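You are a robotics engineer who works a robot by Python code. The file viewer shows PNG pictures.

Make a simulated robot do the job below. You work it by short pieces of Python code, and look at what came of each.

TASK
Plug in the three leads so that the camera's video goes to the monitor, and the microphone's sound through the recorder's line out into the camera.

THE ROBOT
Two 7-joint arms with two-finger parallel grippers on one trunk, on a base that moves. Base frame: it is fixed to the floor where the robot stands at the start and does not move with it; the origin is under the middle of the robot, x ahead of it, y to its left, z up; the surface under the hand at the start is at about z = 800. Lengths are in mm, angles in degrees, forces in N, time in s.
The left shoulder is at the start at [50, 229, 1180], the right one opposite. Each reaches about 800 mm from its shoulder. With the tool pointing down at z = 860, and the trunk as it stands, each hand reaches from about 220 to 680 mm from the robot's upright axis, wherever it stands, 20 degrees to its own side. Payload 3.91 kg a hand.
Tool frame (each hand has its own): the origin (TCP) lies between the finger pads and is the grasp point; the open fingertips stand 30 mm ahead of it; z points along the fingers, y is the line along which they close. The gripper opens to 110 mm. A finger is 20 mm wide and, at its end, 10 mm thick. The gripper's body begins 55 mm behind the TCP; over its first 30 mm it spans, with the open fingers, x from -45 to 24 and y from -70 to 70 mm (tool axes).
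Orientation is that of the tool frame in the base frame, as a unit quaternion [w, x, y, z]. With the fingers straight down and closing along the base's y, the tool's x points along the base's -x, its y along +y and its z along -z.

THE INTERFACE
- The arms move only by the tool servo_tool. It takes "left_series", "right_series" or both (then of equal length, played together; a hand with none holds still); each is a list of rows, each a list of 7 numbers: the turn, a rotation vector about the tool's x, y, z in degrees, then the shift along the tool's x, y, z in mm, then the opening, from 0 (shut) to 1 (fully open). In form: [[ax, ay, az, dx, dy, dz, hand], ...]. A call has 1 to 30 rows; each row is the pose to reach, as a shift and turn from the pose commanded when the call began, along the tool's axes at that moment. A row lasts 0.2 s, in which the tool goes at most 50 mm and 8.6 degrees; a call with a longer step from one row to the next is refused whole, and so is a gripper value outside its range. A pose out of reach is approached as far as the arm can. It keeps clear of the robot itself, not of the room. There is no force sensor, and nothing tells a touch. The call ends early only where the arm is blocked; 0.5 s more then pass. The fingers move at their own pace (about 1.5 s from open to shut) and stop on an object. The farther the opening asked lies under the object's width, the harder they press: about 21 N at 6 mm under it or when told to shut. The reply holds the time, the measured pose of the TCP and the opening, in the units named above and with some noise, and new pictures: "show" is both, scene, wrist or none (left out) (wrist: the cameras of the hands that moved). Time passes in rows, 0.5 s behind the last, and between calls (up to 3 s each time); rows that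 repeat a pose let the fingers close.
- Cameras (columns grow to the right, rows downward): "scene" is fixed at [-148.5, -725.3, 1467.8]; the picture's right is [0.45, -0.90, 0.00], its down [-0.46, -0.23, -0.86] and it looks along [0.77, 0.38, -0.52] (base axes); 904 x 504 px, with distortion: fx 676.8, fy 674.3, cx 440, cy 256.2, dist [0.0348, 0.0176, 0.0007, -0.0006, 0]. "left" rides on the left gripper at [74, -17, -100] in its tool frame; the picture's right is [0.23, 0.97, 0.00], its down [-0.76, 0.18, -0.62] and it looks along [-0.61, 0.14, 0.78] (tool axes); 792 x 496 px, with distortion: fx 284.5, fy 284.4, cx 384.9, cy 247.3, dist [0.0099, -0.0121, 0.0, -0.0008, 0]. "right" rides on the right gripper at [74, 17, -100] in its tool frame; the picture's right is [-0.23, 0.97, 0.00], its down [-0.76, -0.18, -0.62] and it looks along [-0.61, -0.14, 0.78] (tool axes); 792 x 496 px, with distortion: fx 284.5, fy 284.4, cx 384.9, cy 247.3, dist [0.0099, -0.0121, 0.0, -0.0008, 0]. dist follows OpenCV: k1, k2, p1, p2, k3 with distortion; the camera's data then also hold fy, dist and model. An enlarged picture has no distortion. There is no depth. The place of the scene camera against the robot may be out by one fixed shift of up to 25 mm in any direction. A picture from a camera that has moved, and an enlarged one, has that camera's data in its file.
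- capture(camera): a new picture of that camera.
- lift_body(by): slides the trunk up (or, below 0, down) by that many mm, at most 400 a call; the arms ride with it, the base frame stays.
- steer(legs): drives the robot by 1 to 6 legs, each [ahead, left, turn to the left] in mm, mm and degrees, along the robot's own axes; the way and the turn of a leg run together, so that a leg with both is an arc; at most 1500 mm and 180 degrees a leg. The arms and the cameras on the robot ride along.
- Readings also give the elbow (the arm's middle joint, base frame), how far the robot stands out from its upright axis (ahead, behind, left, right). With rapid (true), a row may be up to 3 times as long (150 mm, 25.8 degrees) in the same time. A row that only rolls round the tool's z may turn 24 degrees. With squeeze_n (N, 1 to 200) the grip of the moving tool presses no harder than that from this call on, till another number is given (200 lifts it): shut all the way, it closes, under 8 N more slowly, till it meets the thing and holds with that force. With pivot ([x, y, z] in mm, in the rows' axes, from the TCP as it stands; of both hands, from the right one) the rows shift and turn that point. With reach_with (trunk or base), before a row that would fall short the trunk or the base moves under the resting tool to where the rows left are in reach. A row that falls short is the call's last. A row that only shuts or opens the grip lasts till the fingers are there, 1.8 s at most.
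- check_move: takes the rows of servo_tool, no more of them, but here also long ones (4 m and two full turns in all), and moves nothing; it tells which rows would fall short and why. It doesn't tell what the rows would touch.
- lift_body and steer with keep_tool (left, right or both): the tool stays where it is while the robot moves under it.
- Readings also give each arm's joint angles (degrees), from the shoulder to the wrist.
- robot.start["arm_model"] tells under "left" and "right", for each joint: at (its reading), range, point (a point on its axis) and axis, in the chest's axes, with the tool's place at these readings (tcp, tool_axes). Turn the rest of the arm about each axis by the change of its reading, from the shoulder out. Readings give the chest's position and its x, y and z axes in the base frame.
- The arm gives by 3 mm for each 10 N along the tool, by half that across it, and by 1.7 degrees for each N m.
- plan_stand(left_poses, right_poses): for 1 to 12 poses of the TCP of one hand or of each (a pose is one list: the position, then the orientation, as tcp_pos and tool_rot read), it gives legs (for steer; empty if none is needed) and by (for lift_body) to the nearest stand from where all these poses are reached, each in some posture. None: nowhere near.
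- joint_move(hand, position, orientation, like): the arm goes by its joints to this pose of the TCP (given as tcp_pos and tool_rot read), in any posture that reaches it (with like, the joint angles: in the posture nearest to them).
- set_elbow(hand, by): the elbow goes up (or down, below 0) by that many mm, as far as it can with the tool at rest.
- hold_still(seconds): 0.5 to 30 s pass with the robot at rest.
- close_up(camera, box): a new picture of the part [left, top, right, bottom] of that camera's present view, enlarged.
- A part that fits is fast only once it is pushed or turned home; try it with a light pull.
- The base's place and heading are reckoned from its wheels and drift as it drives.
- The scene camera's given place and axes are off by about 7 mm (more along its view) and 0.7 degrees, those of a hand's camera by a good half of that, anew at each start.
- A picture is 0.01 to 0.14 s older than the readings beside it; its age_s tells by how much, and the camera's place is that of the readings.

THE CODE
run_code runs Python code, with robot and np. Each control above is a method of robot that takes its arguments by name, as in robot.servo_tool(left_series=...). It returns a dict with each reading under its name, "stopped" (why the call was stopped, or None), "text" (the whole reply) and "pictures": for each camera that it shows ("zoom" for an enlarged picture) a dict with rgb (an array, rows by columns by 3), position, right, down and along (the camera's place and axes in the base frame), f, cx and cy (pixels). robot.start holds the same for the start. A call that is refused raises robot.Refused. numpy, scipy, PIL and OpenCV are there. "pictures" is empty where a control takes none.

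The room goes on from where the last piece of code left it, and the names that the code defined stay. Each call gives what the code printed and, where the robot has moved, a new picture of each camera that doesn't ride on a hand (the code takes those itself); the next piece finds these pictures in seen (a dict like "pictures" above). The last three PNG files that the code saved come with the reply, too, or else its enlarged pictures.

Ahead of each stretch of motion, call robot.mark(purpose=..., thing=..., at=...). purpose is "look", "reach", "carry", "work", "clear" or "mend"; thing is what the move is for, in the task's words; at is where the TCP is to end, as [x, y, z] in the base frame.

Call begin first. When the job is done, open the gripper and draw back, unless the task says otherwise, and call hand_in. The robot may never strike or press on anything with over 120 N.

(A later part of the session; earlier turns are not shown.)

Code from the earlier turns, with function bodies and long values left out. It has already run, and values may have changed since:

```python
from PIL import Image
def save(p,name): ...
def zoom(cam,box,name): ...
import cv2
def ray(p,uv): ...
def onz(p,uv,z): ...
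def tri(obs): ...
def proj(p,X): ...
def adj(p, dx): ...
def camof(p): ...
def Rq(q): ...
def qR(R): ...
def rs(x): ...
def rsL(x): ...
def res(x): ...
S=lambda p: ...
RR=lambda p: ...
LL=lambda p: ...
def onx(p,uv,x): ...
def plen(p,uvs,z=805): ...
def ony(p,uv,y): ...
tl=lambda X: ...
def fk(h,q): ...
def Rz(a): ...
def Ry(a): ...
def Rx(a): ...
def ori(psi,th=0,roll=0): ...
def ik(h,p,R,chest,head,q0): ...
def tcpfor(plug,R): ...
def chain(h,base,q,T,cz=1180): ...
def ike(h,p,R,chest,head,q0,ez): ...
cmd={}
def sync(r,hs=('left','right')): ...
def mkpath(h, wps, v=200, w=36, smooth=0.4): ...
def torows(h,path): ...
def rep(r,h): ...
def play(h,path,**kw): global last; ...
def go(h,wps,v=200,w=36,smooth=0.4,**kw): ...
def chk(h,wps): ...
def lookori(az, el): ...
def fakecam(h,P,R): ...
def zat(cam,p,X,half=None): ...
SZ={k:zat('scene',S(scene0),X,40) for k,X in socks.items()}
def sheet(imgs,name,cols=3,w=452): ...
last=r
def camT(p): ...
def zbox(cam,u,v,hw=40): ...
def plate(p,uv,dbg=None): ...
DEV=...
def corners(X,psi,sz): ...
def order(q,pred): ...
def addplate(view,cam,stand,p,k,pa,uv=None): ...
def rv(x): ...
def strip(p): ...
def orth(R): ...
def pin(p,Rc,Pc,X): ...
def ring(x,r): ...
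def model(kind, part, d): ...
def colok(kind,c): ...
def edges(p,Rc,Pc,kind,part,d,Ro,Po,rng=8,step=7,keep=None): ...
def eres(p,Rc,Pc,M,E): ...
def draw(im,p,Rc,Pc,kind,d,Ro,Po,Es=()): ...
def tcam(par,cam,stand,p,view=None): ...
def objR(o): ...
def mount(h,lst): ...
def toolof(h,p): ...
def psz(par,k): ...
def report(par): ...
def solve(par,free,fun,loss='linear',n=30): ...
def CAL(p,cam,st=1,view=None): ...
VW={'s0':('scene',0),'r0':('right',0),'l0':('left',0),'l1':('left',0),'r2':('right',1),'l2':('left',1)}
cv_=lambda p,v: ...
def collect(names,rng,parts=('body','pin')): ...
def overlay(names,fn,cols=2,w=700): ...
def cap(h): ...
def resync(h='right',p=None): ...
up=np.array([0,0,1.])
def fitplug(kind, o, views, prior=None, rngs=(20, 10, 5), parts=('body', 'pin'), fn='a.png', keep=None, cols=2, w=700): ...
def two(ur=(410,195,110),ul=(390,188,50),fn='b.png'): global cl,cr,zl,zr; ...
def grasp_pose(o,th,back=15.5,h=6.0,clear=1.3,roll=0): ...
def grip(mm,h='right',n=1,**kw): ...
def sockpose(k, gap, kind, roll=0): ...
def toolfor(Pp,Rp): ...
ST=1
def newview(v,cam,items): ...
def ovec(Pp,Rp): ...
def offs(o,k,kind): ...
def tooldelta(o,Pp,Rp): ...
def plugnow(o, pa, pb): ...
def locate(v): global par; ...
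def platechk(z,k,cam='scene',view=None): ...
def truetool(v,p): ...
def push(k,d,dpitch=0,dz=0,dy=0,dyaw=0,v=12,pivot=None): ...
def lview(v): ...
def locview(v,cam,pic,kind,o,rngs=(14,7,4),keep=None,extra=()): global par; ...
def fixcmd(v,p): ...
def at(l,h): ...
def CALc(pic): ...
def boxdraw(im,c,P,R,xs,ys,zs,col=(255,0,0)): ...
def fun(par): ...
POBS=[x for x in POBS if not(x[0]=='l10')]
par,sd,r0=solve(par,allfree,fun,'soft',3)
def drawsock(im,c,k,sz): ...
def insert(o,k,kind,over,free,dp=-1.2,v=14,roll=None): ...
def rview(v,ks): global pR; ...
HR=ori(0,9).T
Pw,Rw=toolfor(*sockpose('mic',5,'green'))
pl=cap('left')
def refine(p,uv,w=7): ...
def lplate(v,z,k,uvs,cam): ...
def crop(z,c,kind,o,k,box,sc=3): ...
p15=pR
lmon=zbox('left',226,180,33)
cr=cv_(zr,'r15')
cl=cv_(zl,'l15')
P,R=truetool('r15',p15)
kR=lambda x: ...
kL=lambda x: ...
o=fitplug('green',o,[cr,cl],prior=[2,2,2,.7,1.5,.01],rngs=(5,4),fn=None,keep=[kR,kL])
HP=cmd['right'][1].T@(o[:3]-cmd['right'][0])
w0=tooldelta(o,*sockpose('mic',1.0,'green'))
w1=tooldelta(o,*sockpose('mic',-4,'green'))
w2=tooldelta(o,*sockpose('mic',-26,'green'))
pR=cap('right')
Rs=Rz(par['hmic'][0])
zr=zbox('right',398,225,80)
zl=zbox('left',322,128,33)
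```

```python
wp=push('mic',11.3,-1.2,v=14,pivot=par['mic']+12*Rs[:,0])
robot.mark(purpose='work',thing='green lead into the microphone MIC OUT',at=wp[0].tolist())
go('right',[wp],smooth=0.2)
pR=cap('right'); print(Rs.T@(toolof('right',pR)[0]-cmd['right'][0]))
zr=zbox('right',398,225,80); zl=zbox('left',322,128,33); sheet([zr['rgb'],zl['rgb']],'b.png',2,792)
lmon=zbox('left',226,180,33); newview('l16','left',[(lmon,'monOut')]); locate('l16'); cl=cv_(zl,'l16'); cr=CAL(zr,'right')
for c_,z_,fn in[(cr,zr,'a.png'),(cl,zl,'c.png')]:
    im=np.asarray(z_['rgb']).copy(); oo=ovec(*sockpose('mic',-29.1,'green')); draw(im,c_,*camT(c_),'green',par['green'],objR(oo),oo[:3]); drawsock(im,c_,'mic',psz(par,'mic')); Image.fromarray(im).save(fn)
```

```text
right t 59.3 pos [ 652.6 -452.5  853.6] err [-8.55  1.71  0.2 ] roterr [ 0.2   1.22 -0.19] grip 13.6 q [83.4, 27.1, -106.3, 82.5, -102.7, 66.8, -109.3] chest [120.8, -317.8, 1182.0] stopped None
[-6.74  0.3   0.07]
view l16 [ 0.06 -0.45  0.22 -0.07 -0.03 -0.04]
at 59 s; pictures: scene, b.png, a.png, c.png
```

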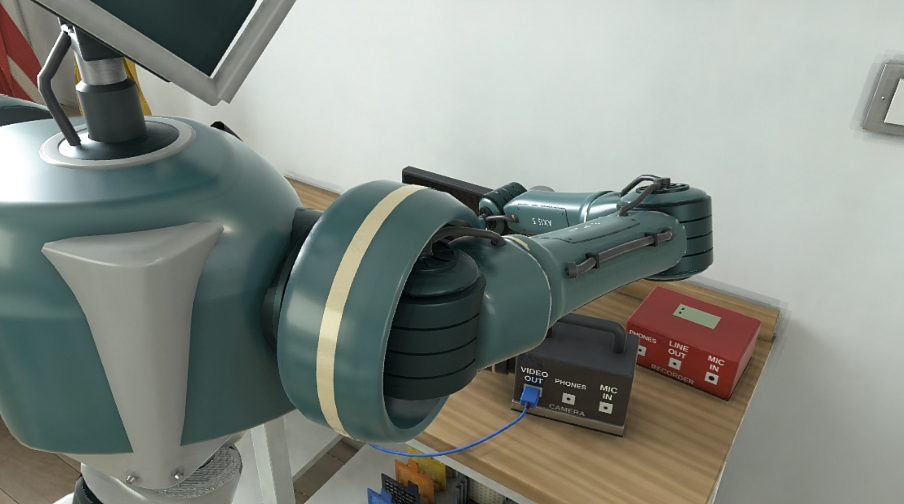

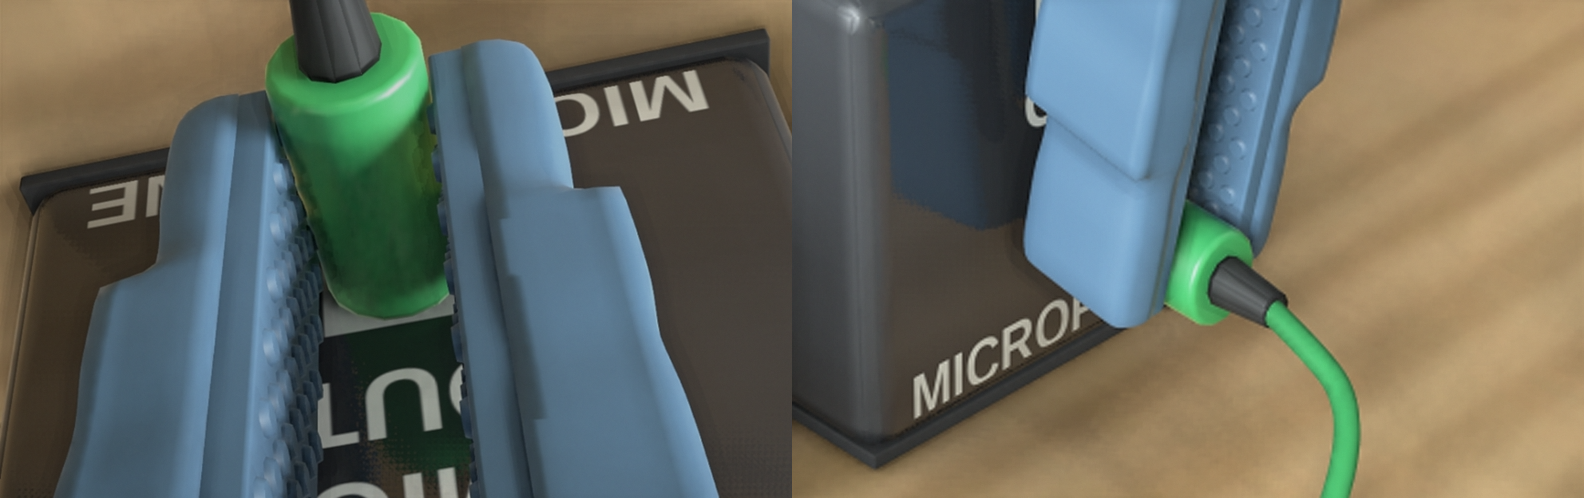

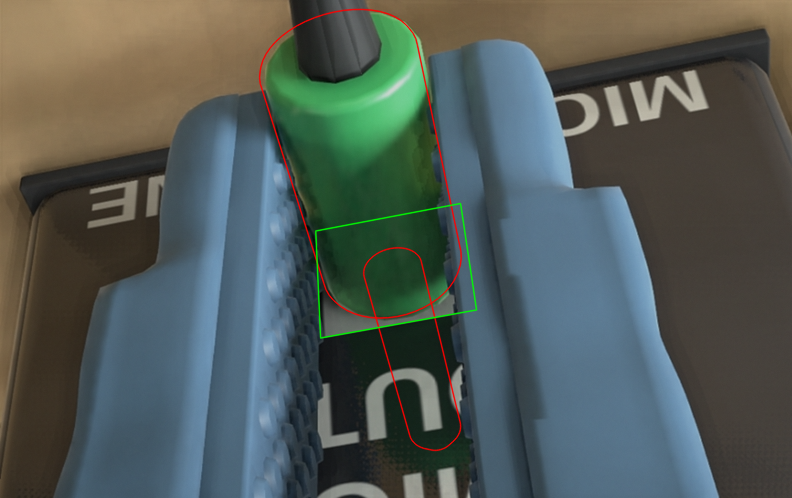

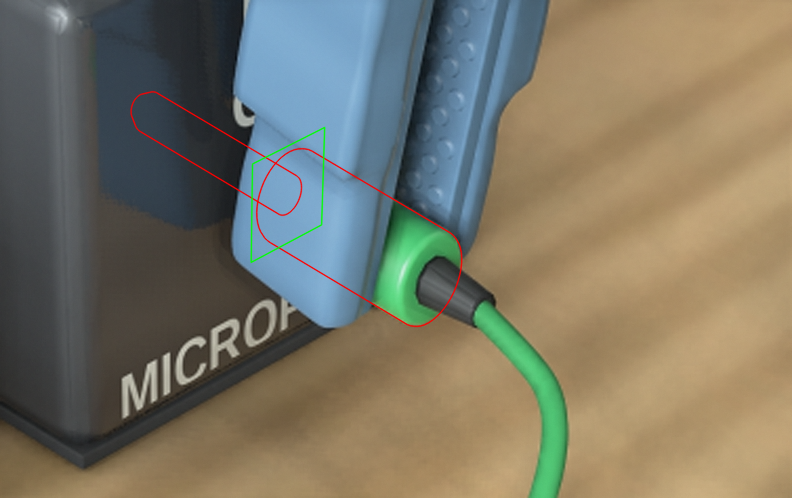

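```python
wp=push('mic',-10.2,1.2,v=18,pivot=par['mic']+12*Rs[:,0])
robot.mark(purpose='work',thing='green lead in the microphone MIC OUT (light pull)',at=wp[0].tolist())
go('right',[wp],smooth=0.2)
pR=cap('right'); print(Rs.T@(toolof('right',pR)[0]-cmd['right'][0]))
zr=zbox('right',398,225,80); zl=zbox('left',322,128,33)
lmon=zbox('left',226,180,33); newview('l17','left',[(lmon,'monOut')]); locate('l17'); cl=cv_(zl,'l17')
im=np.asarray(zl['rgb']).copy(); draw(im,cl,*camT(cl),'green',par['green'],objR(oo),oo[:3])
sheet([zr['rgb'],im],'b.png',2,792)
zg=zbox('left',330,200,110); save(zg,'a.png'); zg2=zbox('left',333,180,33); save(zg2,'c.png')
```

```text
right t 60.5 pos [ 652.5 -452.6  853.5] err [ 0.83 -0.25 -0.36] roterr [-0.09 -0.29  0.15] grip 13.6 q [83.6, 27.4, -106.4, 83.4, -103.2, 66.9, -108.7] chest [121.5, -319.1, 1181.7] stopped None
[ 2.54  0.38 -0.37]
view l17 [ 0.16  0.06  0.18 -0.   -0.04  0.02]
at 60 s; pictures: scene, b.png, a.png, c.png
```

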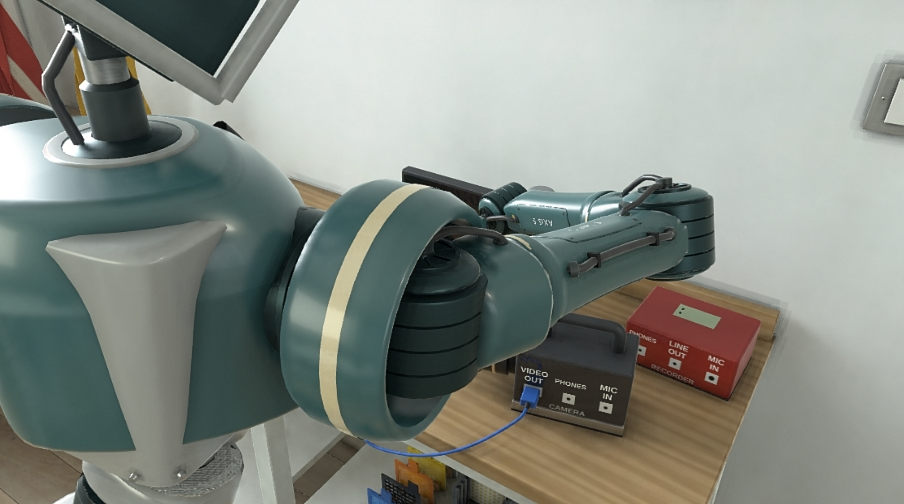

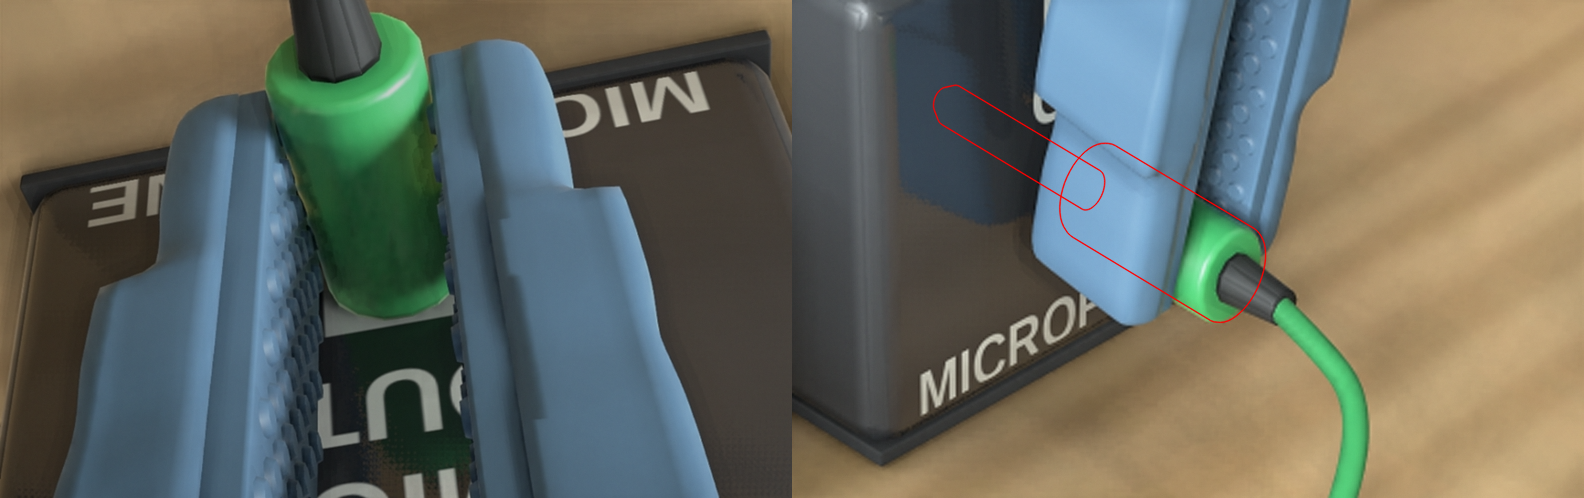

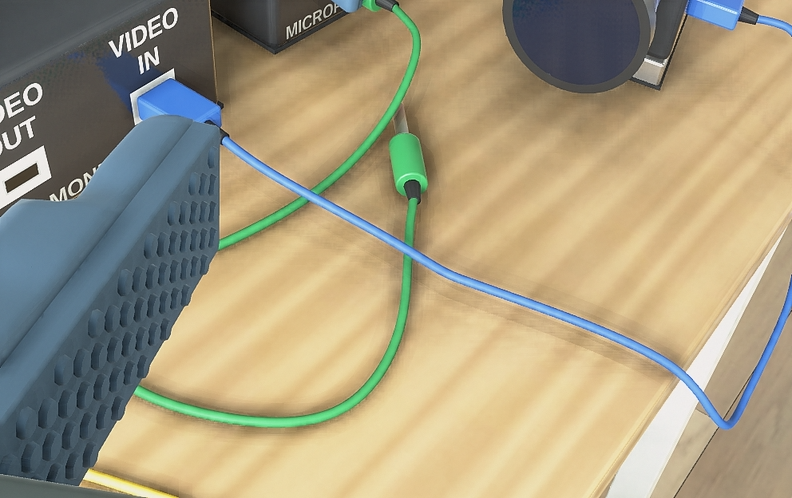

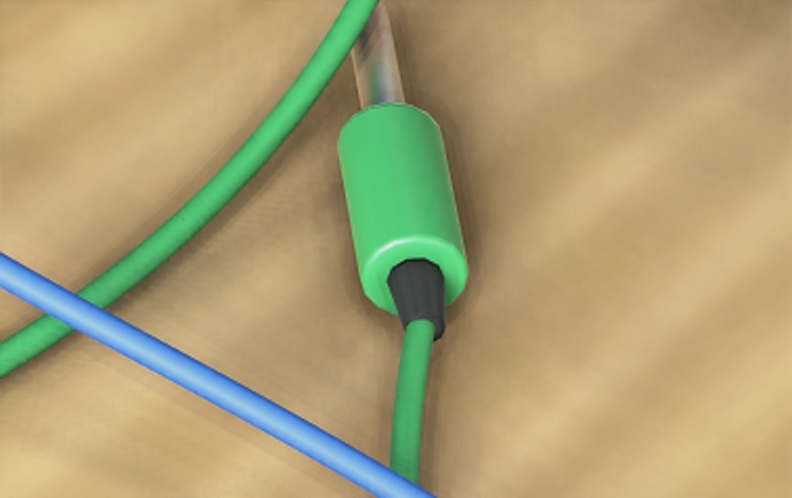

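```python
cg=cv_(zg2,'l17'); a=onz(cg,(422,328),807.3); b=onz(cg,(376,30),807.3); hd=np.degrees(np.arctan2(*(b-a)[1::-1])); print(a,b,hd)
oG=fitplug('green',np.r_[a+38*Rz(hd)[:,0],hd,0,0],[cg],prior=[5,5,.1,5,.1,.01],rngs=(14,8,4),parts=('body',),fn=None)
Pg,Rg=grasp_pose(oG,6,back=14.5,h=7.4,clear=1.2); print(Pg)
P,R,_=cmd['right']; f=Rs[:,0]
robot.mark(purpose='clear',thing='green lead in the microphone MIC OUT',at=(P-24*R[:,2]).tolist())
play('right',[(P+1.5*f,R,22),(P+1.5*f,R,23),(P+1.5*f-3*R[:,2],R,23),(P-13*R[:,2],R,23),(P-24*R[:,2],R,23)])
robot.mark(purpose='reach',thing='green microphone lead, second plug',at=Pg.tolist())
go('right',[((628,-425,890),ori(-22,8),23),(Pg+[3,-4,48],Rg,23),(Pg+[0,0,30],Rg,23,60)],v=120,w=40,smooth=0.3)
pR=cap('right'); save(pR,'a.png'); zr=zbox('right',396,175,110); cr=CALc(zr); zl=zbox('left',333,180,33)
lmon=zbox('left',226,180,33); newview('l18','left',[(lmon,'monOut')]); locate('l18'); cl=cv_(zl,'l18')
oG=fitplug('green',oG,[cr,cl],prior=[3,3,.3,5,.5,.01],rngs=(14,8,4),parts=('body',),fn='b.png',w=792)
```

```text
[ 571.52 -349.91  807.3 ] [ 605.84 -402.08  807.3 ] -56.66315475599094
fit [ 592.8  -381.3   807.3   -55.46    0.      0.  ] sd [0.1  0.15 0.1  0.27 0.1  0.01] rms 0.24 65
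[ 583.1  -367.2   832.31]
right t 61.8 pos [ 646.5 -453.4  876.7] err [-1.43 -1.75 -0.85] roterr [-0.09 -0.3   0.03] grip 23.0 q [85.9, 28.8, -105.5, 86.8, -102.2, 69.3, -107.6] chest [121.9, -318.0, 1181.2] stopped None
right t 63.8 pos [ 581.1 -368.7  862.6] err [-2.   -1.5   0.29] roterr [-0.   -0.08  0.08] grip 23.0 q [82.1, 17.1, -104.0, 88.8, -102.4, 77.5, -49.8] chest [122.1, -318.3, 1183.0] stopped None
view l18 [ 0.36  0.11  0.17 -0.01 -0.06  0.05]
fit [ 591.99 -380.12  808.1   -55.64    0.5     0.  ] sd [0.1  0.16 0.18 0.22 0.38 0.01] rms 0.33 117
at 64 s; pictures: scene, a.png, b.png
```

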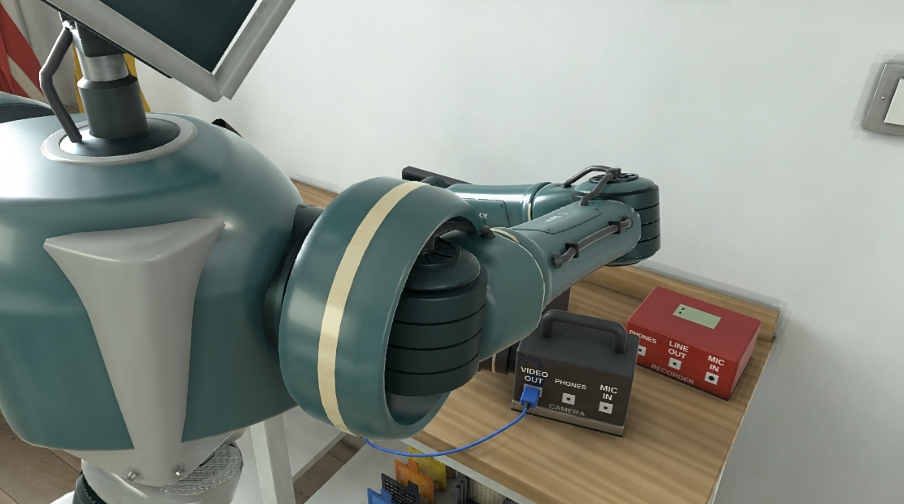

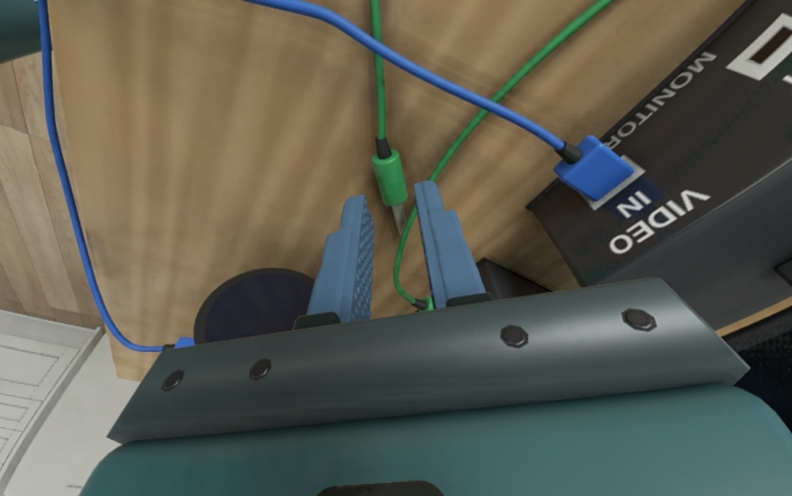

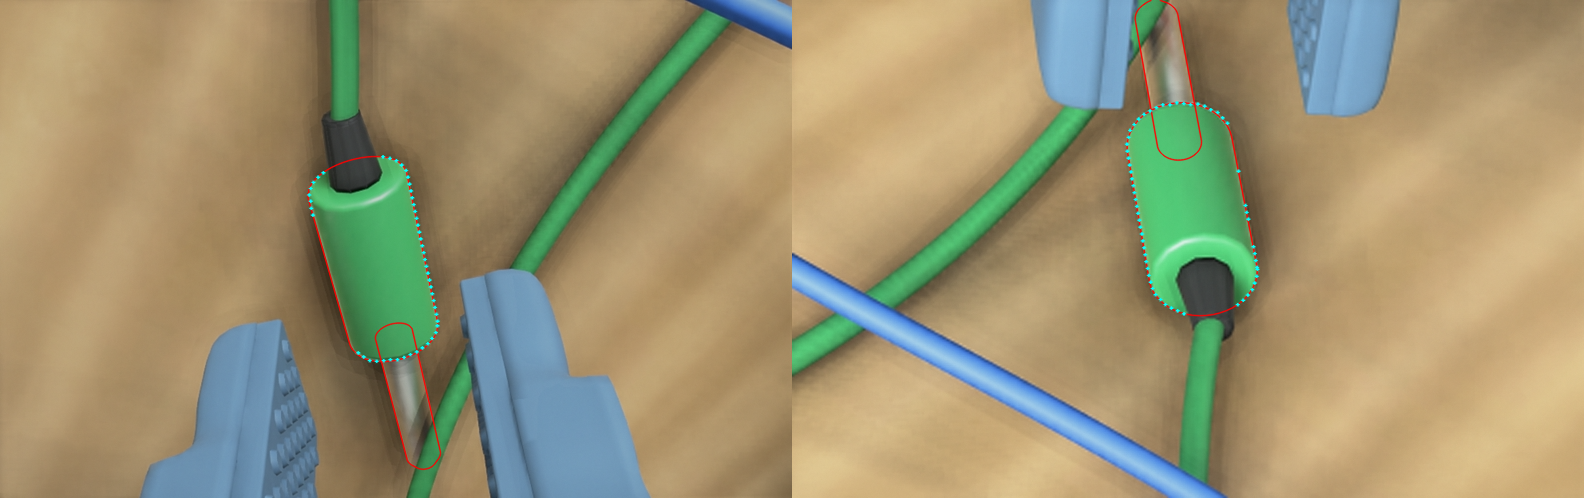

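```python
Ro=objR(oG)
Lp=np.array([(1090-792,115),(1040-792,165),(980-792,220),(920-792,268),(860-792,313)],float)
for uv in [(690,50),(620,135),(560,215),(527,262),(455,385),(420,480)]:
    best=None
    for z in np.arange(801,835,0.25):
        X=onz(cr,uv,z); u=proj(cl,X)
        poly=np.array([(1160-792,5),(1135-792,45)]+[tuple(x) for x in Lp]+[(0,355)],'float32'); d=min(np.linalg.norm(a_+np.clip((u-a_)@(b_-a_)/((b_-a_)@(b_-a_)),0,1)*(b_-a_)-u) for a_,b_ in zip(poly[:-1],poly[1:]))
        if best is None or d<best[0]: best=(d,X)
    print(uv,round(best[0],1),Ro.T@(best[1]-oG[:3]),[ (Ro.T@(onz(cr,uv,z)-oG[:3]))[:2] for z in(804,815)])
Pg,Rg=grasp_pose(oG,6,back=15,h=7.6,clear=1.4); print(Pg)
HR=ori(0,6).T; HP=np.array([-14.5,0,27.5]); Pw,Rw=toolfor(*sockpose('recMic',5,'green')); print(Pw)
chk('right',[(Pg,Rg),((600,-420,940),ori(-85,6)),((612,-500,945),ori(-85,6)),((640,-640,940),ori(-80,6)),((615,-735,915),ori(-30,6)),(Pw,Rw),toolfor(*sockpose('recMic',-38,'green'))])
```

```text
(690, 50) 0.2 [-33.26  49.11  -5.14] [array([-33.6 ,  48.92]), array([-38.57,  46.15])]
(620, 135) 0.0 [-23.01  39.05  -5.3 ] [array([-23.53,  38.87]), array([-29.26,  36.86])]
(560, 215) 0.1 [-11.94  29.3   -5.45] [array([-12.69,  29.16]), array([-19.25,  27.89])]
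(527, 262) 0.1 [-5.46 23.28 -4.4 ] [array([-5.62, 23.26]), array([-12.72,  22.44])]
(455, 385) 0.0 [15.33  8.12 -2.97] [array([16.13,  8.09]), array([7.37, 8.43])]
(420, 480) 3.1 [40.09 -2.41 -6.75] [array([37.26, -2.1 ]), array([26.9 , -0.99])]
[ 582.05 -365.57  832.51]
[ 611.59 -744.18  853.4 ]
every row is in reach
at 64 s; pictures: scene
```

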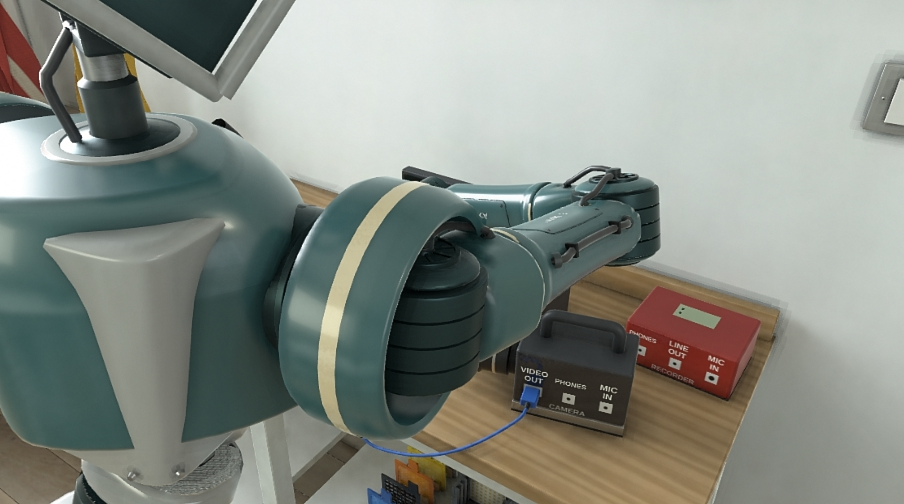

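```python
robot.mark(purpose='reach',thing='green microphone lead, second plug',at=Pg.tolist())
path=mkpath('right',[(Pg+[0,0,14],Rg,19.5,60),(Pg,Rg,19.5,30)],smooth=0.3); path=[(a,b,19.5) for a,b,_ in path]
play('right',path+[(Pg,Rg,19.5),(Pg,Rg,0)])
zr=zbox('right',398,222,80); save(zr,'b.png'); cr=CALc(zr); P,R,_=cmd['right']
HP=R.T@(oG[:3]-P); print(HP); HP[1]=0
im=np.asarray(zr['rgb']).copy(); oo=ovec(P+R@HP,R@HR); draw(im,cr,*camT(cr),'green',par['green'],objR(oo),oo[:3]); Image.fromarray(im).save('b.png')
if 12<last['right_grip_width']<15.5:
    Pw,Rw=toolfor(*sockpose('recMic',6,'green'))
    robot.mark(purpose='carry',thing='green lead to the recorder MIC IN',at=Pw.tolist())
    go('right',[(P+[-7,-3,3],ori(-70,6),None,50),(P+[-8,-8,35],ori(-80,6),None,100),((592,-410,935),ori(-85,6),None),((612,-500,945),ori(-85,6),None),((640,-600,940),ori(-82,6),None),((636,-700,925),ori(-60,6),None),((608,-738,895),ori(-20,6),None),(Pw-6*Rz(-10)[:,0]+4*up,Rw,None,90),(Pw,Rw,None,25)],v=170,w=38,smooth=0.4)
pR=cap('right'); save(pR,'a.png'); save(cap('left'),'c.png')
```

```text
right t 65.8 pos [ 580.5 -366.4  831.8] err [-1.55 -0.83 -0.71] roterr [-0.1  -0.03  0.25] grip 13.7 q [79.1, 15.8, -105.5, 86.0, -104.7, 74.9, -50.1] chest [122.0, -318.4, 1183.0] stopped None
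[-14.97   0.    26.12]
right t 71.2 pos [ 610.4 -744.1  850.7] err [ 0.11 -0.15 -1.28] roterr [ 0.07  0.01 -0.13] grip 13.7 q [79.1, 64.0, -101.2, 83.2, -95.7, 63.5, -148.6] chest [122.1, -318.4, 1183.0] stopped None
at 71 s; pictures: scene, b.png, a.png, c.png
```

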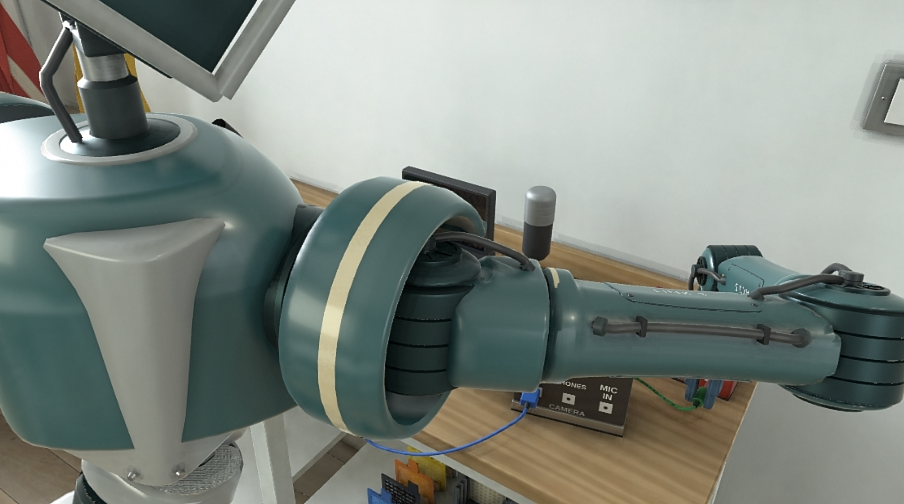

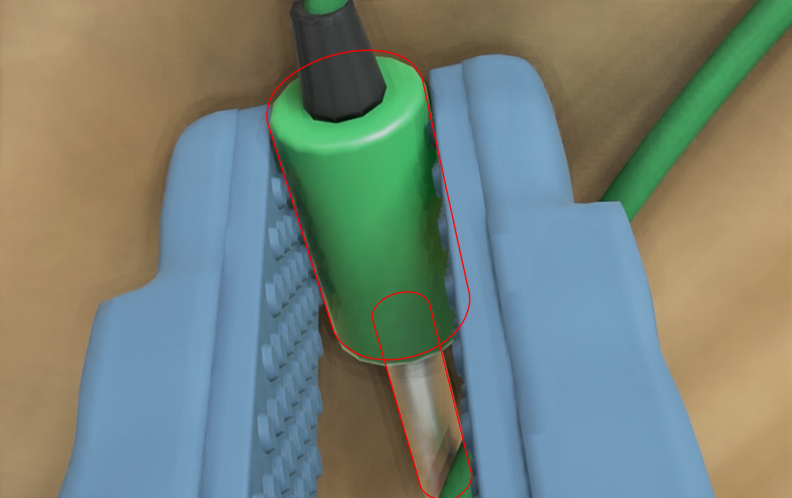

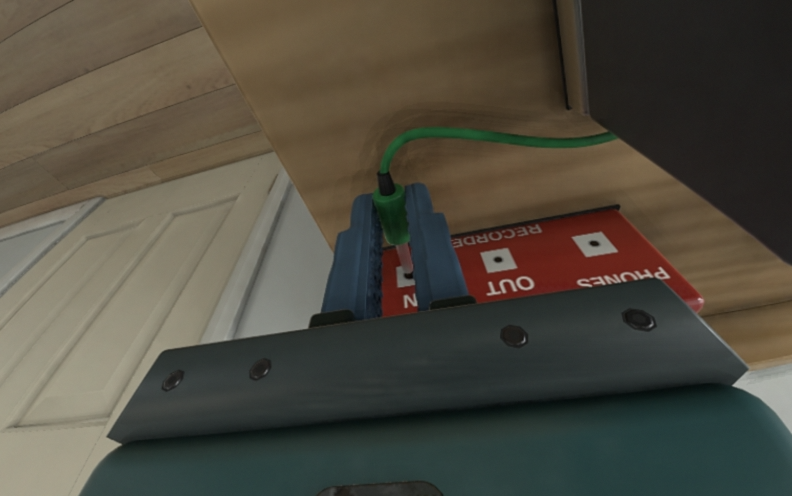

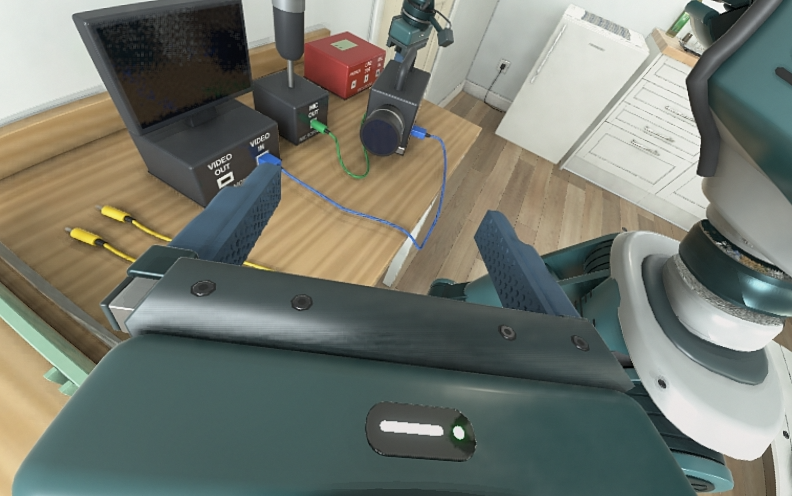

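```python
rview('r19',['recLine','recPh']); p19=pR
zr=zbox('right',398,232,80); zl=zbox('left',378,72,33); zs=zbox('scene',706,388,40)
lmon=zbox('left',226,180,33); lrec=zbox('left',366,80,33); newview('l19','left',[(lmon,'monOut'),(lrec,'recLine'),(zbox('left',353,84,33),'recPh')]); locate('l19')
sheet([zr['rgb'],zl['rgb'],zs['rgb']],'b.png',2,792)
```

```text
view r19 [ 1.13  0.9  -0.16 -0.05  0.05  0.08]
true-cmd in socket axes [ 0.54 -0.17  0.84] [-0.    0.14 -0.04]
view l19 [ 0.18  1.06  0.31 -0.08 -0.05  0.02]
at 71 s; pictures: b.png
```

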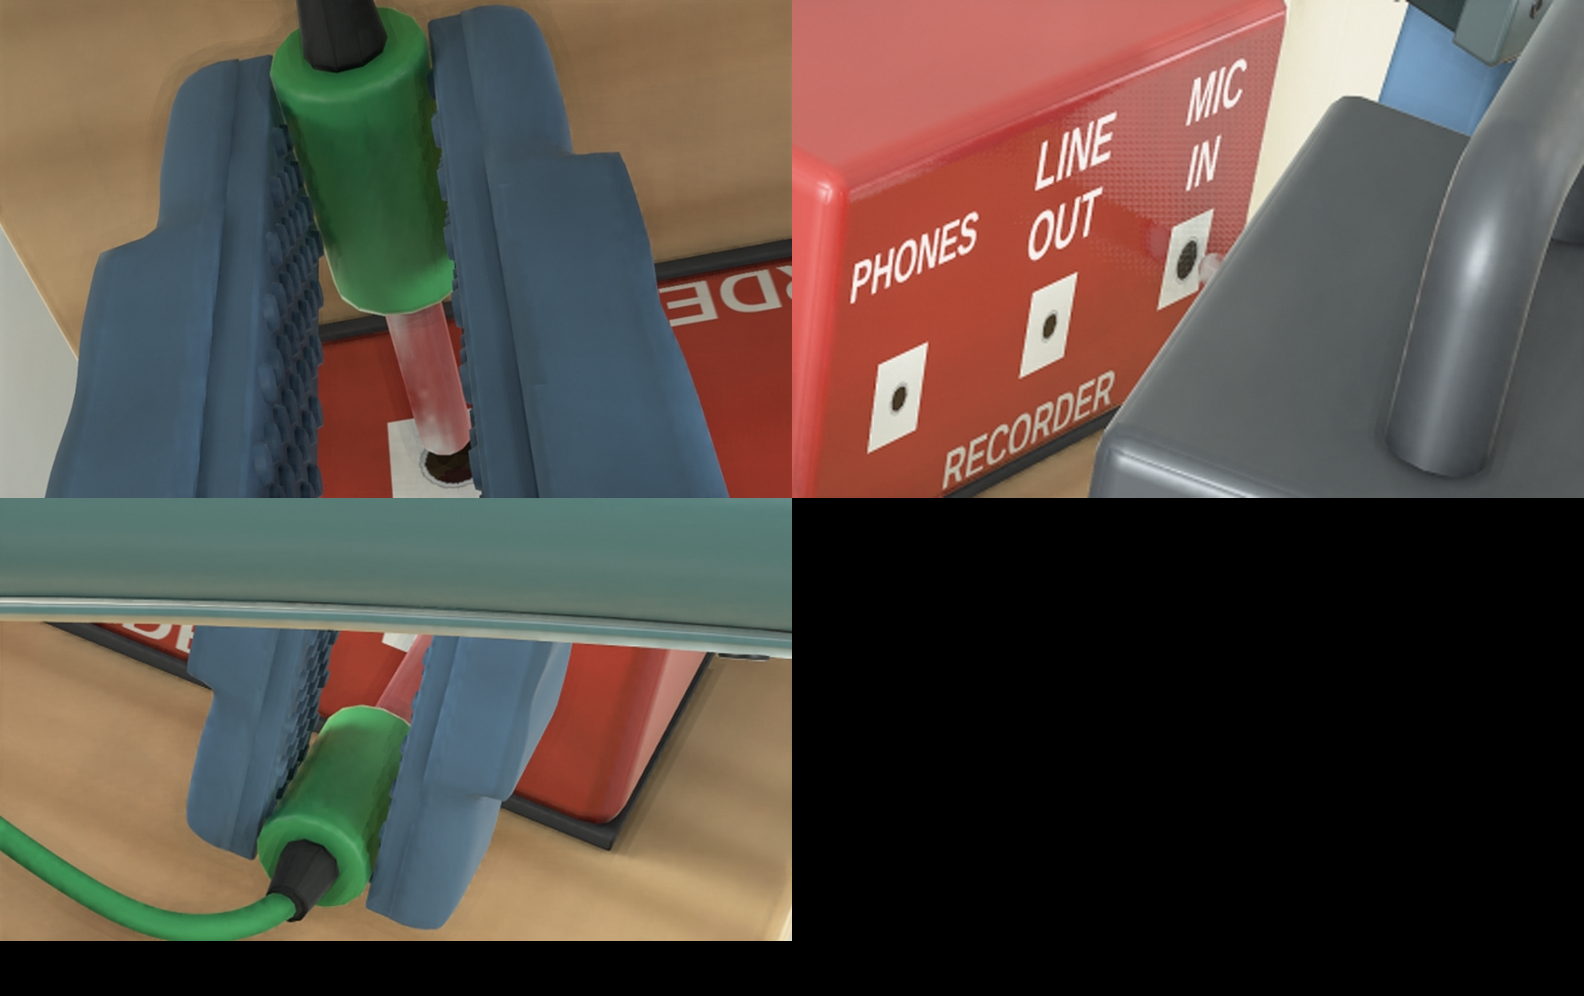

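```python
lplate('r19',zr,'recMic',[(388,421)],'right'); lplate('l19',zl,'recMic',[(1172-792,228),(1213-792,209),(1158-792,310)],'left')
GREEN=par['green'].copy()
allfree=[k for k in par if k not in('vr9','vl10','yellow','green','blue')]
par,sd,r0=solve(par,allfree,fun,'soft',3); print((r0**2).sum(),len(r0))
for k in['right','left','recMic','recLine','hrec','camMic','vr19','vl19']: print(k,par[k],sd[k])
for view,cam,st,pp,k,q in POBS[-7:]:
    print(view,k,(pin(pp,*tcam(par,cam,st,pp,view),corners(par[k],par['h'+DEV[k]][0],psz(par,k)))-q).ravel().round(1))
cr=cv_(zr,'r19'); cl=cv_(zl,'l19'); cs_=CAL(zs,'scene'); fixcmd('r19',p19); P,R,_=cmd['right']
kR=lambda x:(x[0]<425 and x[1]>295) or x[1]>430 or x[1]<80 or (295<x[1]<320 and x[0]<445)
o=fitplug('green',ovec(P+R@(HP+[0,0,0.5]),R@HR)*[1,1,1,1,1,0],[cr,cl,cs_],prior=[1.5,1.5,1.,.7,1.,.01],rngs=(10,7,4),w=792,keep=[kR,lambda x:x[0]<432 and x[0]+0.8*x[1]<636,lambda x:x[1]>160 and not(x[0]>440 and x[1]<400)])
offs(o,'recMic','green'); print(R.T@(o[:3]-P))
Image.fromarray(np.vstack([crop(zr,cr,'green',o,'recMic',(310,290,550,498)),crop(zl,cl,'green',o,'recMic',(345,200,489,320),5)])).save('b.png')
```

```text
r19 recMic [  nan   nan   nan   nan -11.4  -1.5   nan   nan]
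l19 recMic [2.5 9.6 2.8 9.1 nan nan 3.3 7.9]
500.7168690876728 3682
right [-4.14 -1.59  5.91 -0.11  0.04  0.04] [0.18 0.26 0.44 0.06 0.06 0.05]
left [-1.16  2.93 -7.24  0.51 -0.03  0.15] [0.24 0.29 0.53 0.05 0.05 0.06]
recMic [ 662.22 -754.06  827.6 ] [0.46 0.4  0.5 ]
recLine [ 671.25 -702.77  827.61] [0.42 0.37 0.49]
hrec [-9.99] [0.09]
camMic [ 517.81 -638.24  843.68] [0.35 0.31 0.44]
vr19 [ 0.97  0.01 -0.29 -0.03  0.03  0.08] [0.44 0.41 0.37 0.07 0.1  0.09]
vl19 [ 0.19  1.01  0.26 -0.08 -0.04  0.01] [0.58 0.25 0.6  0.04 0.08 0.04]
r19 recLine [-0.2  0.5 -0.2  0.5  0.1 -0.2  0.2 -0.2]
r19 recPh [-0.   0.2 -0.1  0.1 -0.1 -0.5  0.  -0.4]
l19 monOut [ 0.1 -0.1 -0.4  0.3 -0.1  0.1  0.1 -0.1]
l19 recLine [0.2 0.1 0.1 0.1 0.2 0.6 0.2 0.7]
l19 recPh [-0.1 -0.4 -0.5 -0.3 -0.1 -0.1 -0.3 -0.1]
r19 recMic [ nan  nan  nan  nan  0.9 -0.1  nan  nan]
l19 recMic [ 0.5 -0.8  0.1 -0.3  nan  nan -0.2  0.5]
true-cmd [ 0.36 -1.13  0.72] [ 0.04  0.13 -0.04]
fit [ 629.   -748.37  828.    -10.34   -0.59   -0.  ] sd [0.13 0.05 0.14 0.1  0.2  0.01] rms 0.47 121
tip-socket (ahead,left,up) [-4.6  -0.34  0.7 ] yaw -0.36 pitch(down+) -0.59 roll -0.0
[-16.03  -0.05  26.47]
at 71 s; pictures: a.png, b.png
```

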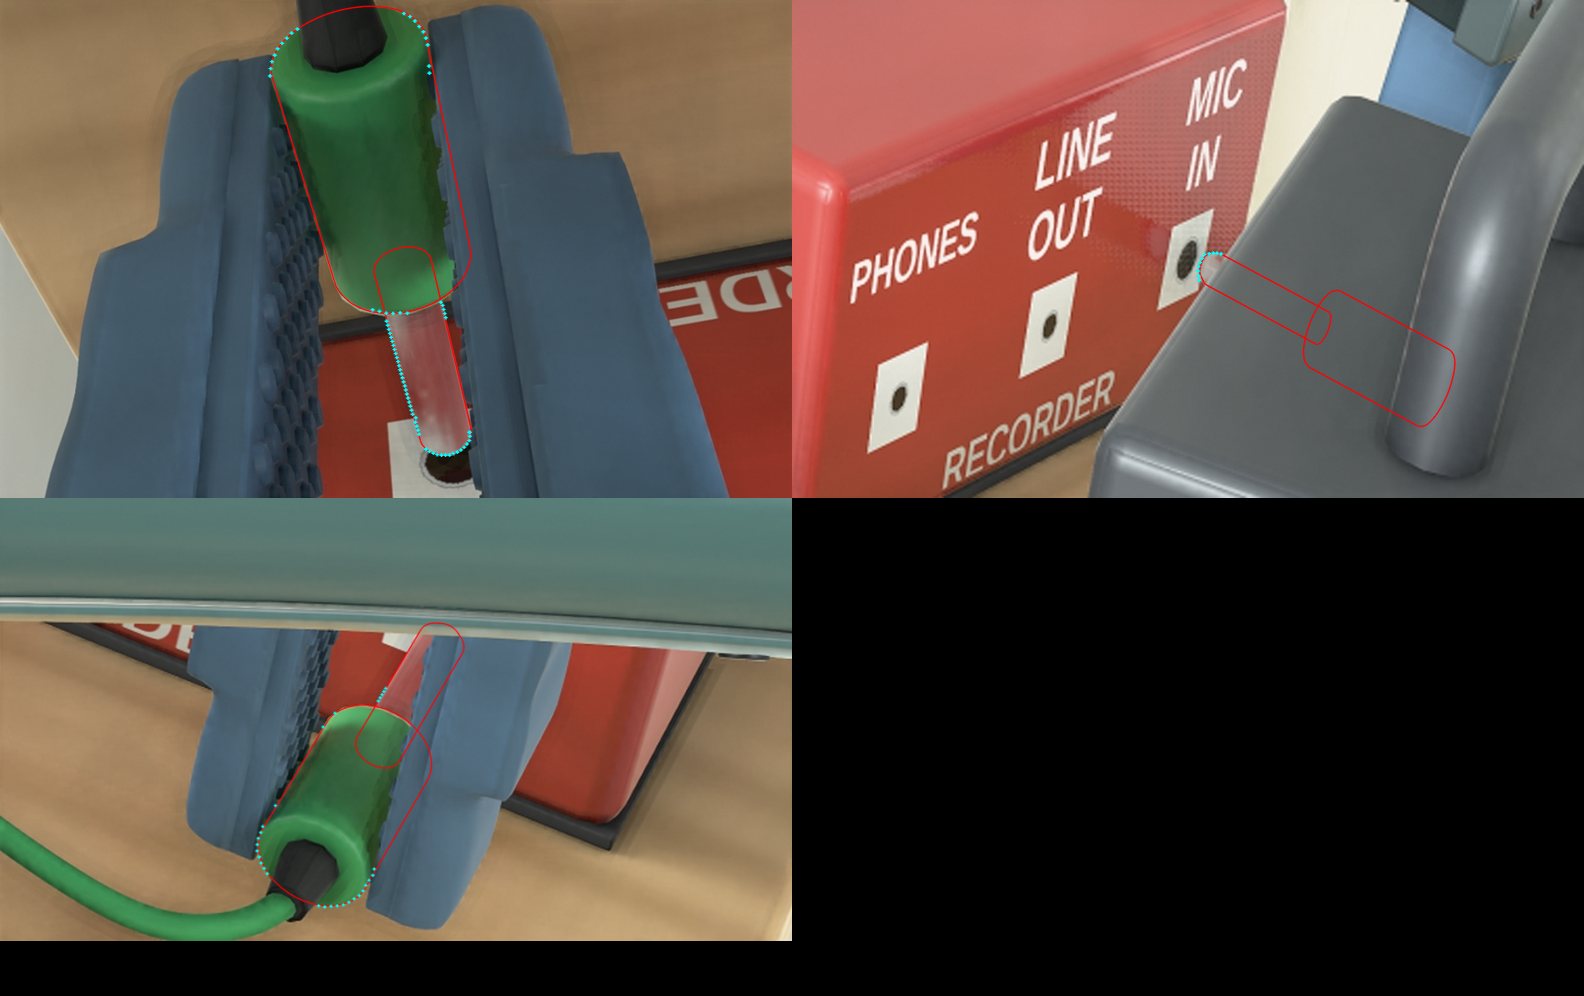

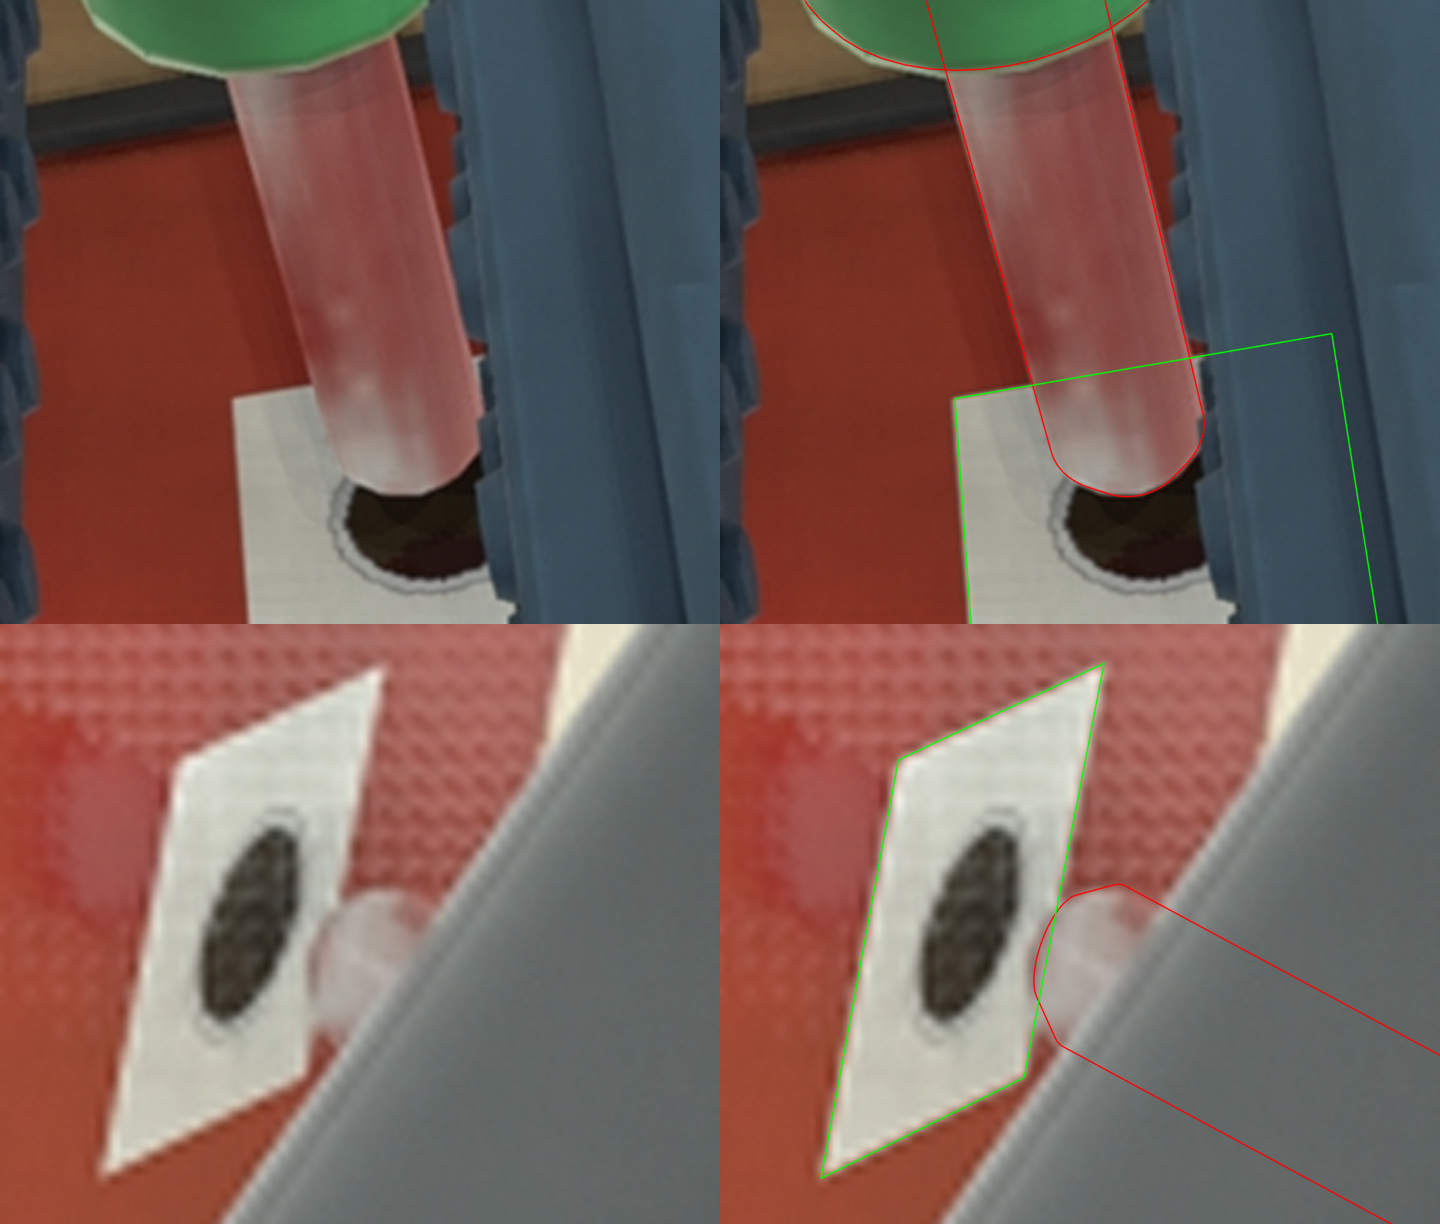

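```python
o[2]-=0.1
k='recMic'; Rs=Rz(par['hrec'][0])
w0=tooldelta(o,*sockpose(k,1.0,'green')); w1=tooldelta(o,*sockpose(k,-4,'green')); w2=tooldelta(o,*sockpose(k,-12,'green')); w3=tooldelta(o,*sockpose(k,-22,'green')); w4=insert(o,k,'green',8,3)[-1]
robot.mark(purpose='work',thing='green lead into the recorder MIC IN',at=w4[0].tolist())
go('right',[(*w0,None,12),(*w1,None,12),(*w2,None,22)],smooth=0.2)
pR=cap('right'); lag=Rs.T@(toolof('right',pR)[0]-cmd['right'][0]); print(lag)
if lag[0]>-4:
    go('right',[(*w3,None,22),w4],smooth=0.2)
rview('r20',['recLine','recPh'])
zr=zbox('right',398,225,80); zl=zbox('left',378,72,33); cr=cv_(zr,'r20')
oo=ovec(*sockpose(k,-29.1,'green')); im=np.asarray(zr['rgb']).copy(); draw(im,cr,*camT(cr),'green',par['green'],objR(oo),oo[:3]); drawsock(im,cr,k,psz(par,k))
sheet([im,zl['rgb']],'b.png',2,792)
```

```text
right t 73.0 pos [ 625.9 -747.8  852.3] err [-1.35  0.17 -0.28] roterr [-0.28 -0.1   0.1 ] grip 13.7 q [79.0, 60.9, -100.5, 77.9, -94.1, 64.6, -151.7] chest [121.8, -318.3, 1183.0] stopped None
[-0.3   1.54 -1.07]
right t 75.1 pos [ 642.9 -750.6  851.7] err [-8.56  1.63 -0.19] roterr [0.04 0.95 0.11] grip 13.7 q [81.4, 57.4, -103.4, 71.8, -90.4, 64.0, -155.1] chest [120.0, -318.6, 1179.5] stopped None
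view r20 [-0.15  0.48 -0.27  0.06 -0.01 -0.34]
true-cmd in socket axes [-7.15  0.07  0.26] [ 0.02  1.01 -0.18]
at 75 s; pictures: scene, b.png
```

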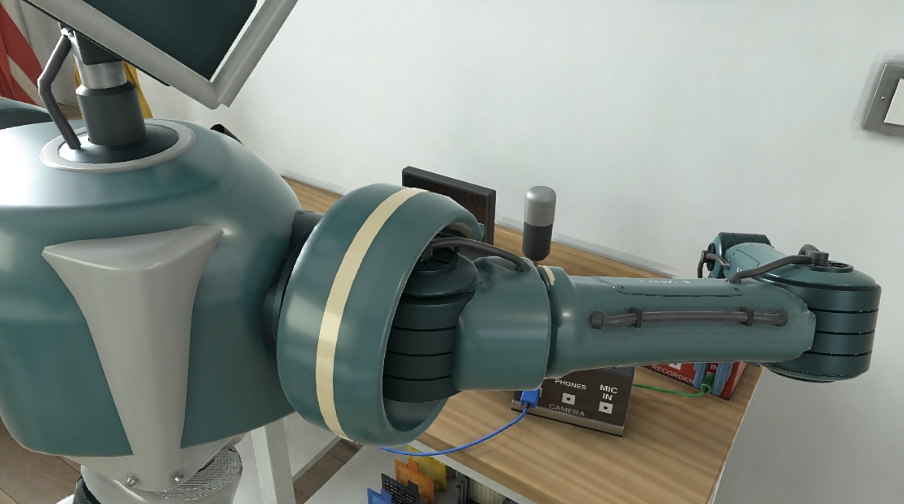

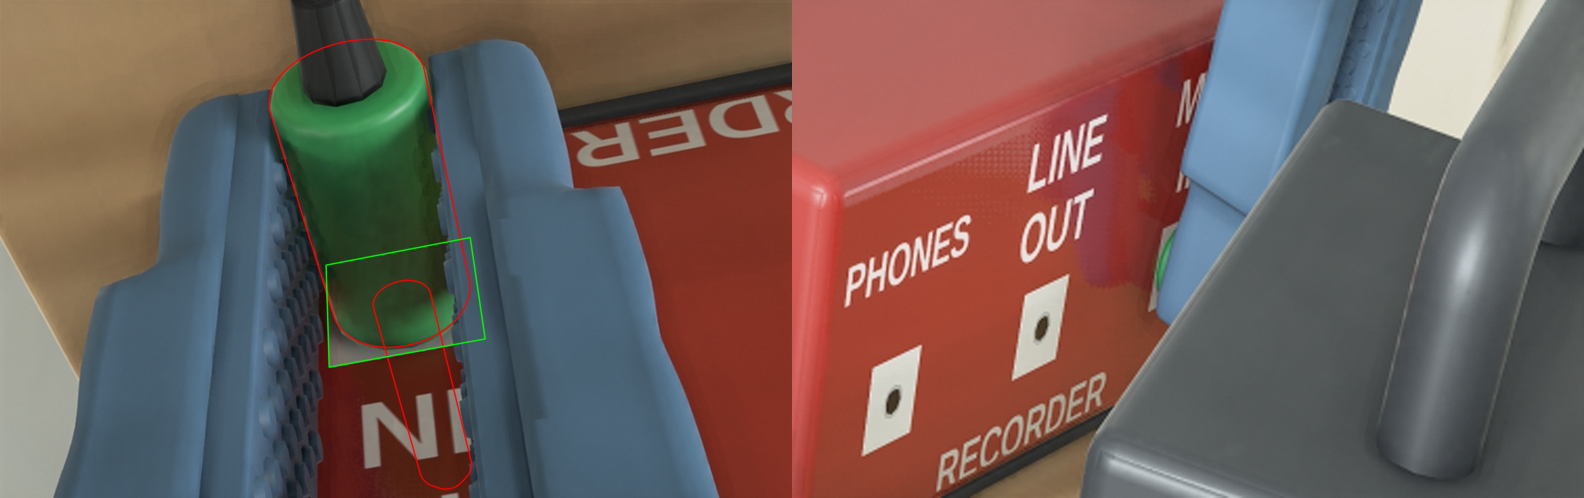

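```python
wp=push(k,-9.5,1.2,v=18,pivot=par[k]+14*Rs[:,0])
robot.mark(purpose='work',thing='green lead in the recorder MIC IN (light pull)',at=wp[0].tolist())
go('right',[wp],smooth=0.2)
rview('r21',['recLine','recPh'])
zr=zbox('right',398,225,80); cr=cv_(zr,'r21'); im=np.asarray(zr['rgb']).copy(); draw(im,cr,*camT(cr),'green',par['green'],objR(oo),oo[:3]); Image.fromarray(im).save('b.png')
save(pR,'c.png')
lview_ok=newview('l21','left',[(zbox('left',226,180,33),'monOut'),(zbox('left',366,80,33),'recLine')]); locate('l21')
zy=zbox('left',105,225,55); cy=cv_(zy,'l21'); sy=cv_(SZ['yellow'],'s0')
save(zy,'a.png')
```

```text
right t 76.1 pos [ 642.7 -750.3  851.5] err [ 0.09  0.37 -0.9 ] roterr [-0.42 -0.55 -0.02] grip 13.7 q [81.6, 58.1, -103.5, 73.2, -91.4, 63.8, -153.9] chest [121.8, -319.0, 1178.3] stopped None
view r21 [-0.72  0.98 -0.93  0.1   0.1  -0.43]
true-cmd in socket axes [ 1.71  0.3  -0.47] [-0.14 -0.47 -0.41]
view l21 [-0.   -0.12  0.13  0.03 -0.01 -0.14]
at 76 s; pictures: scene, b.png, c.png, a.png
```

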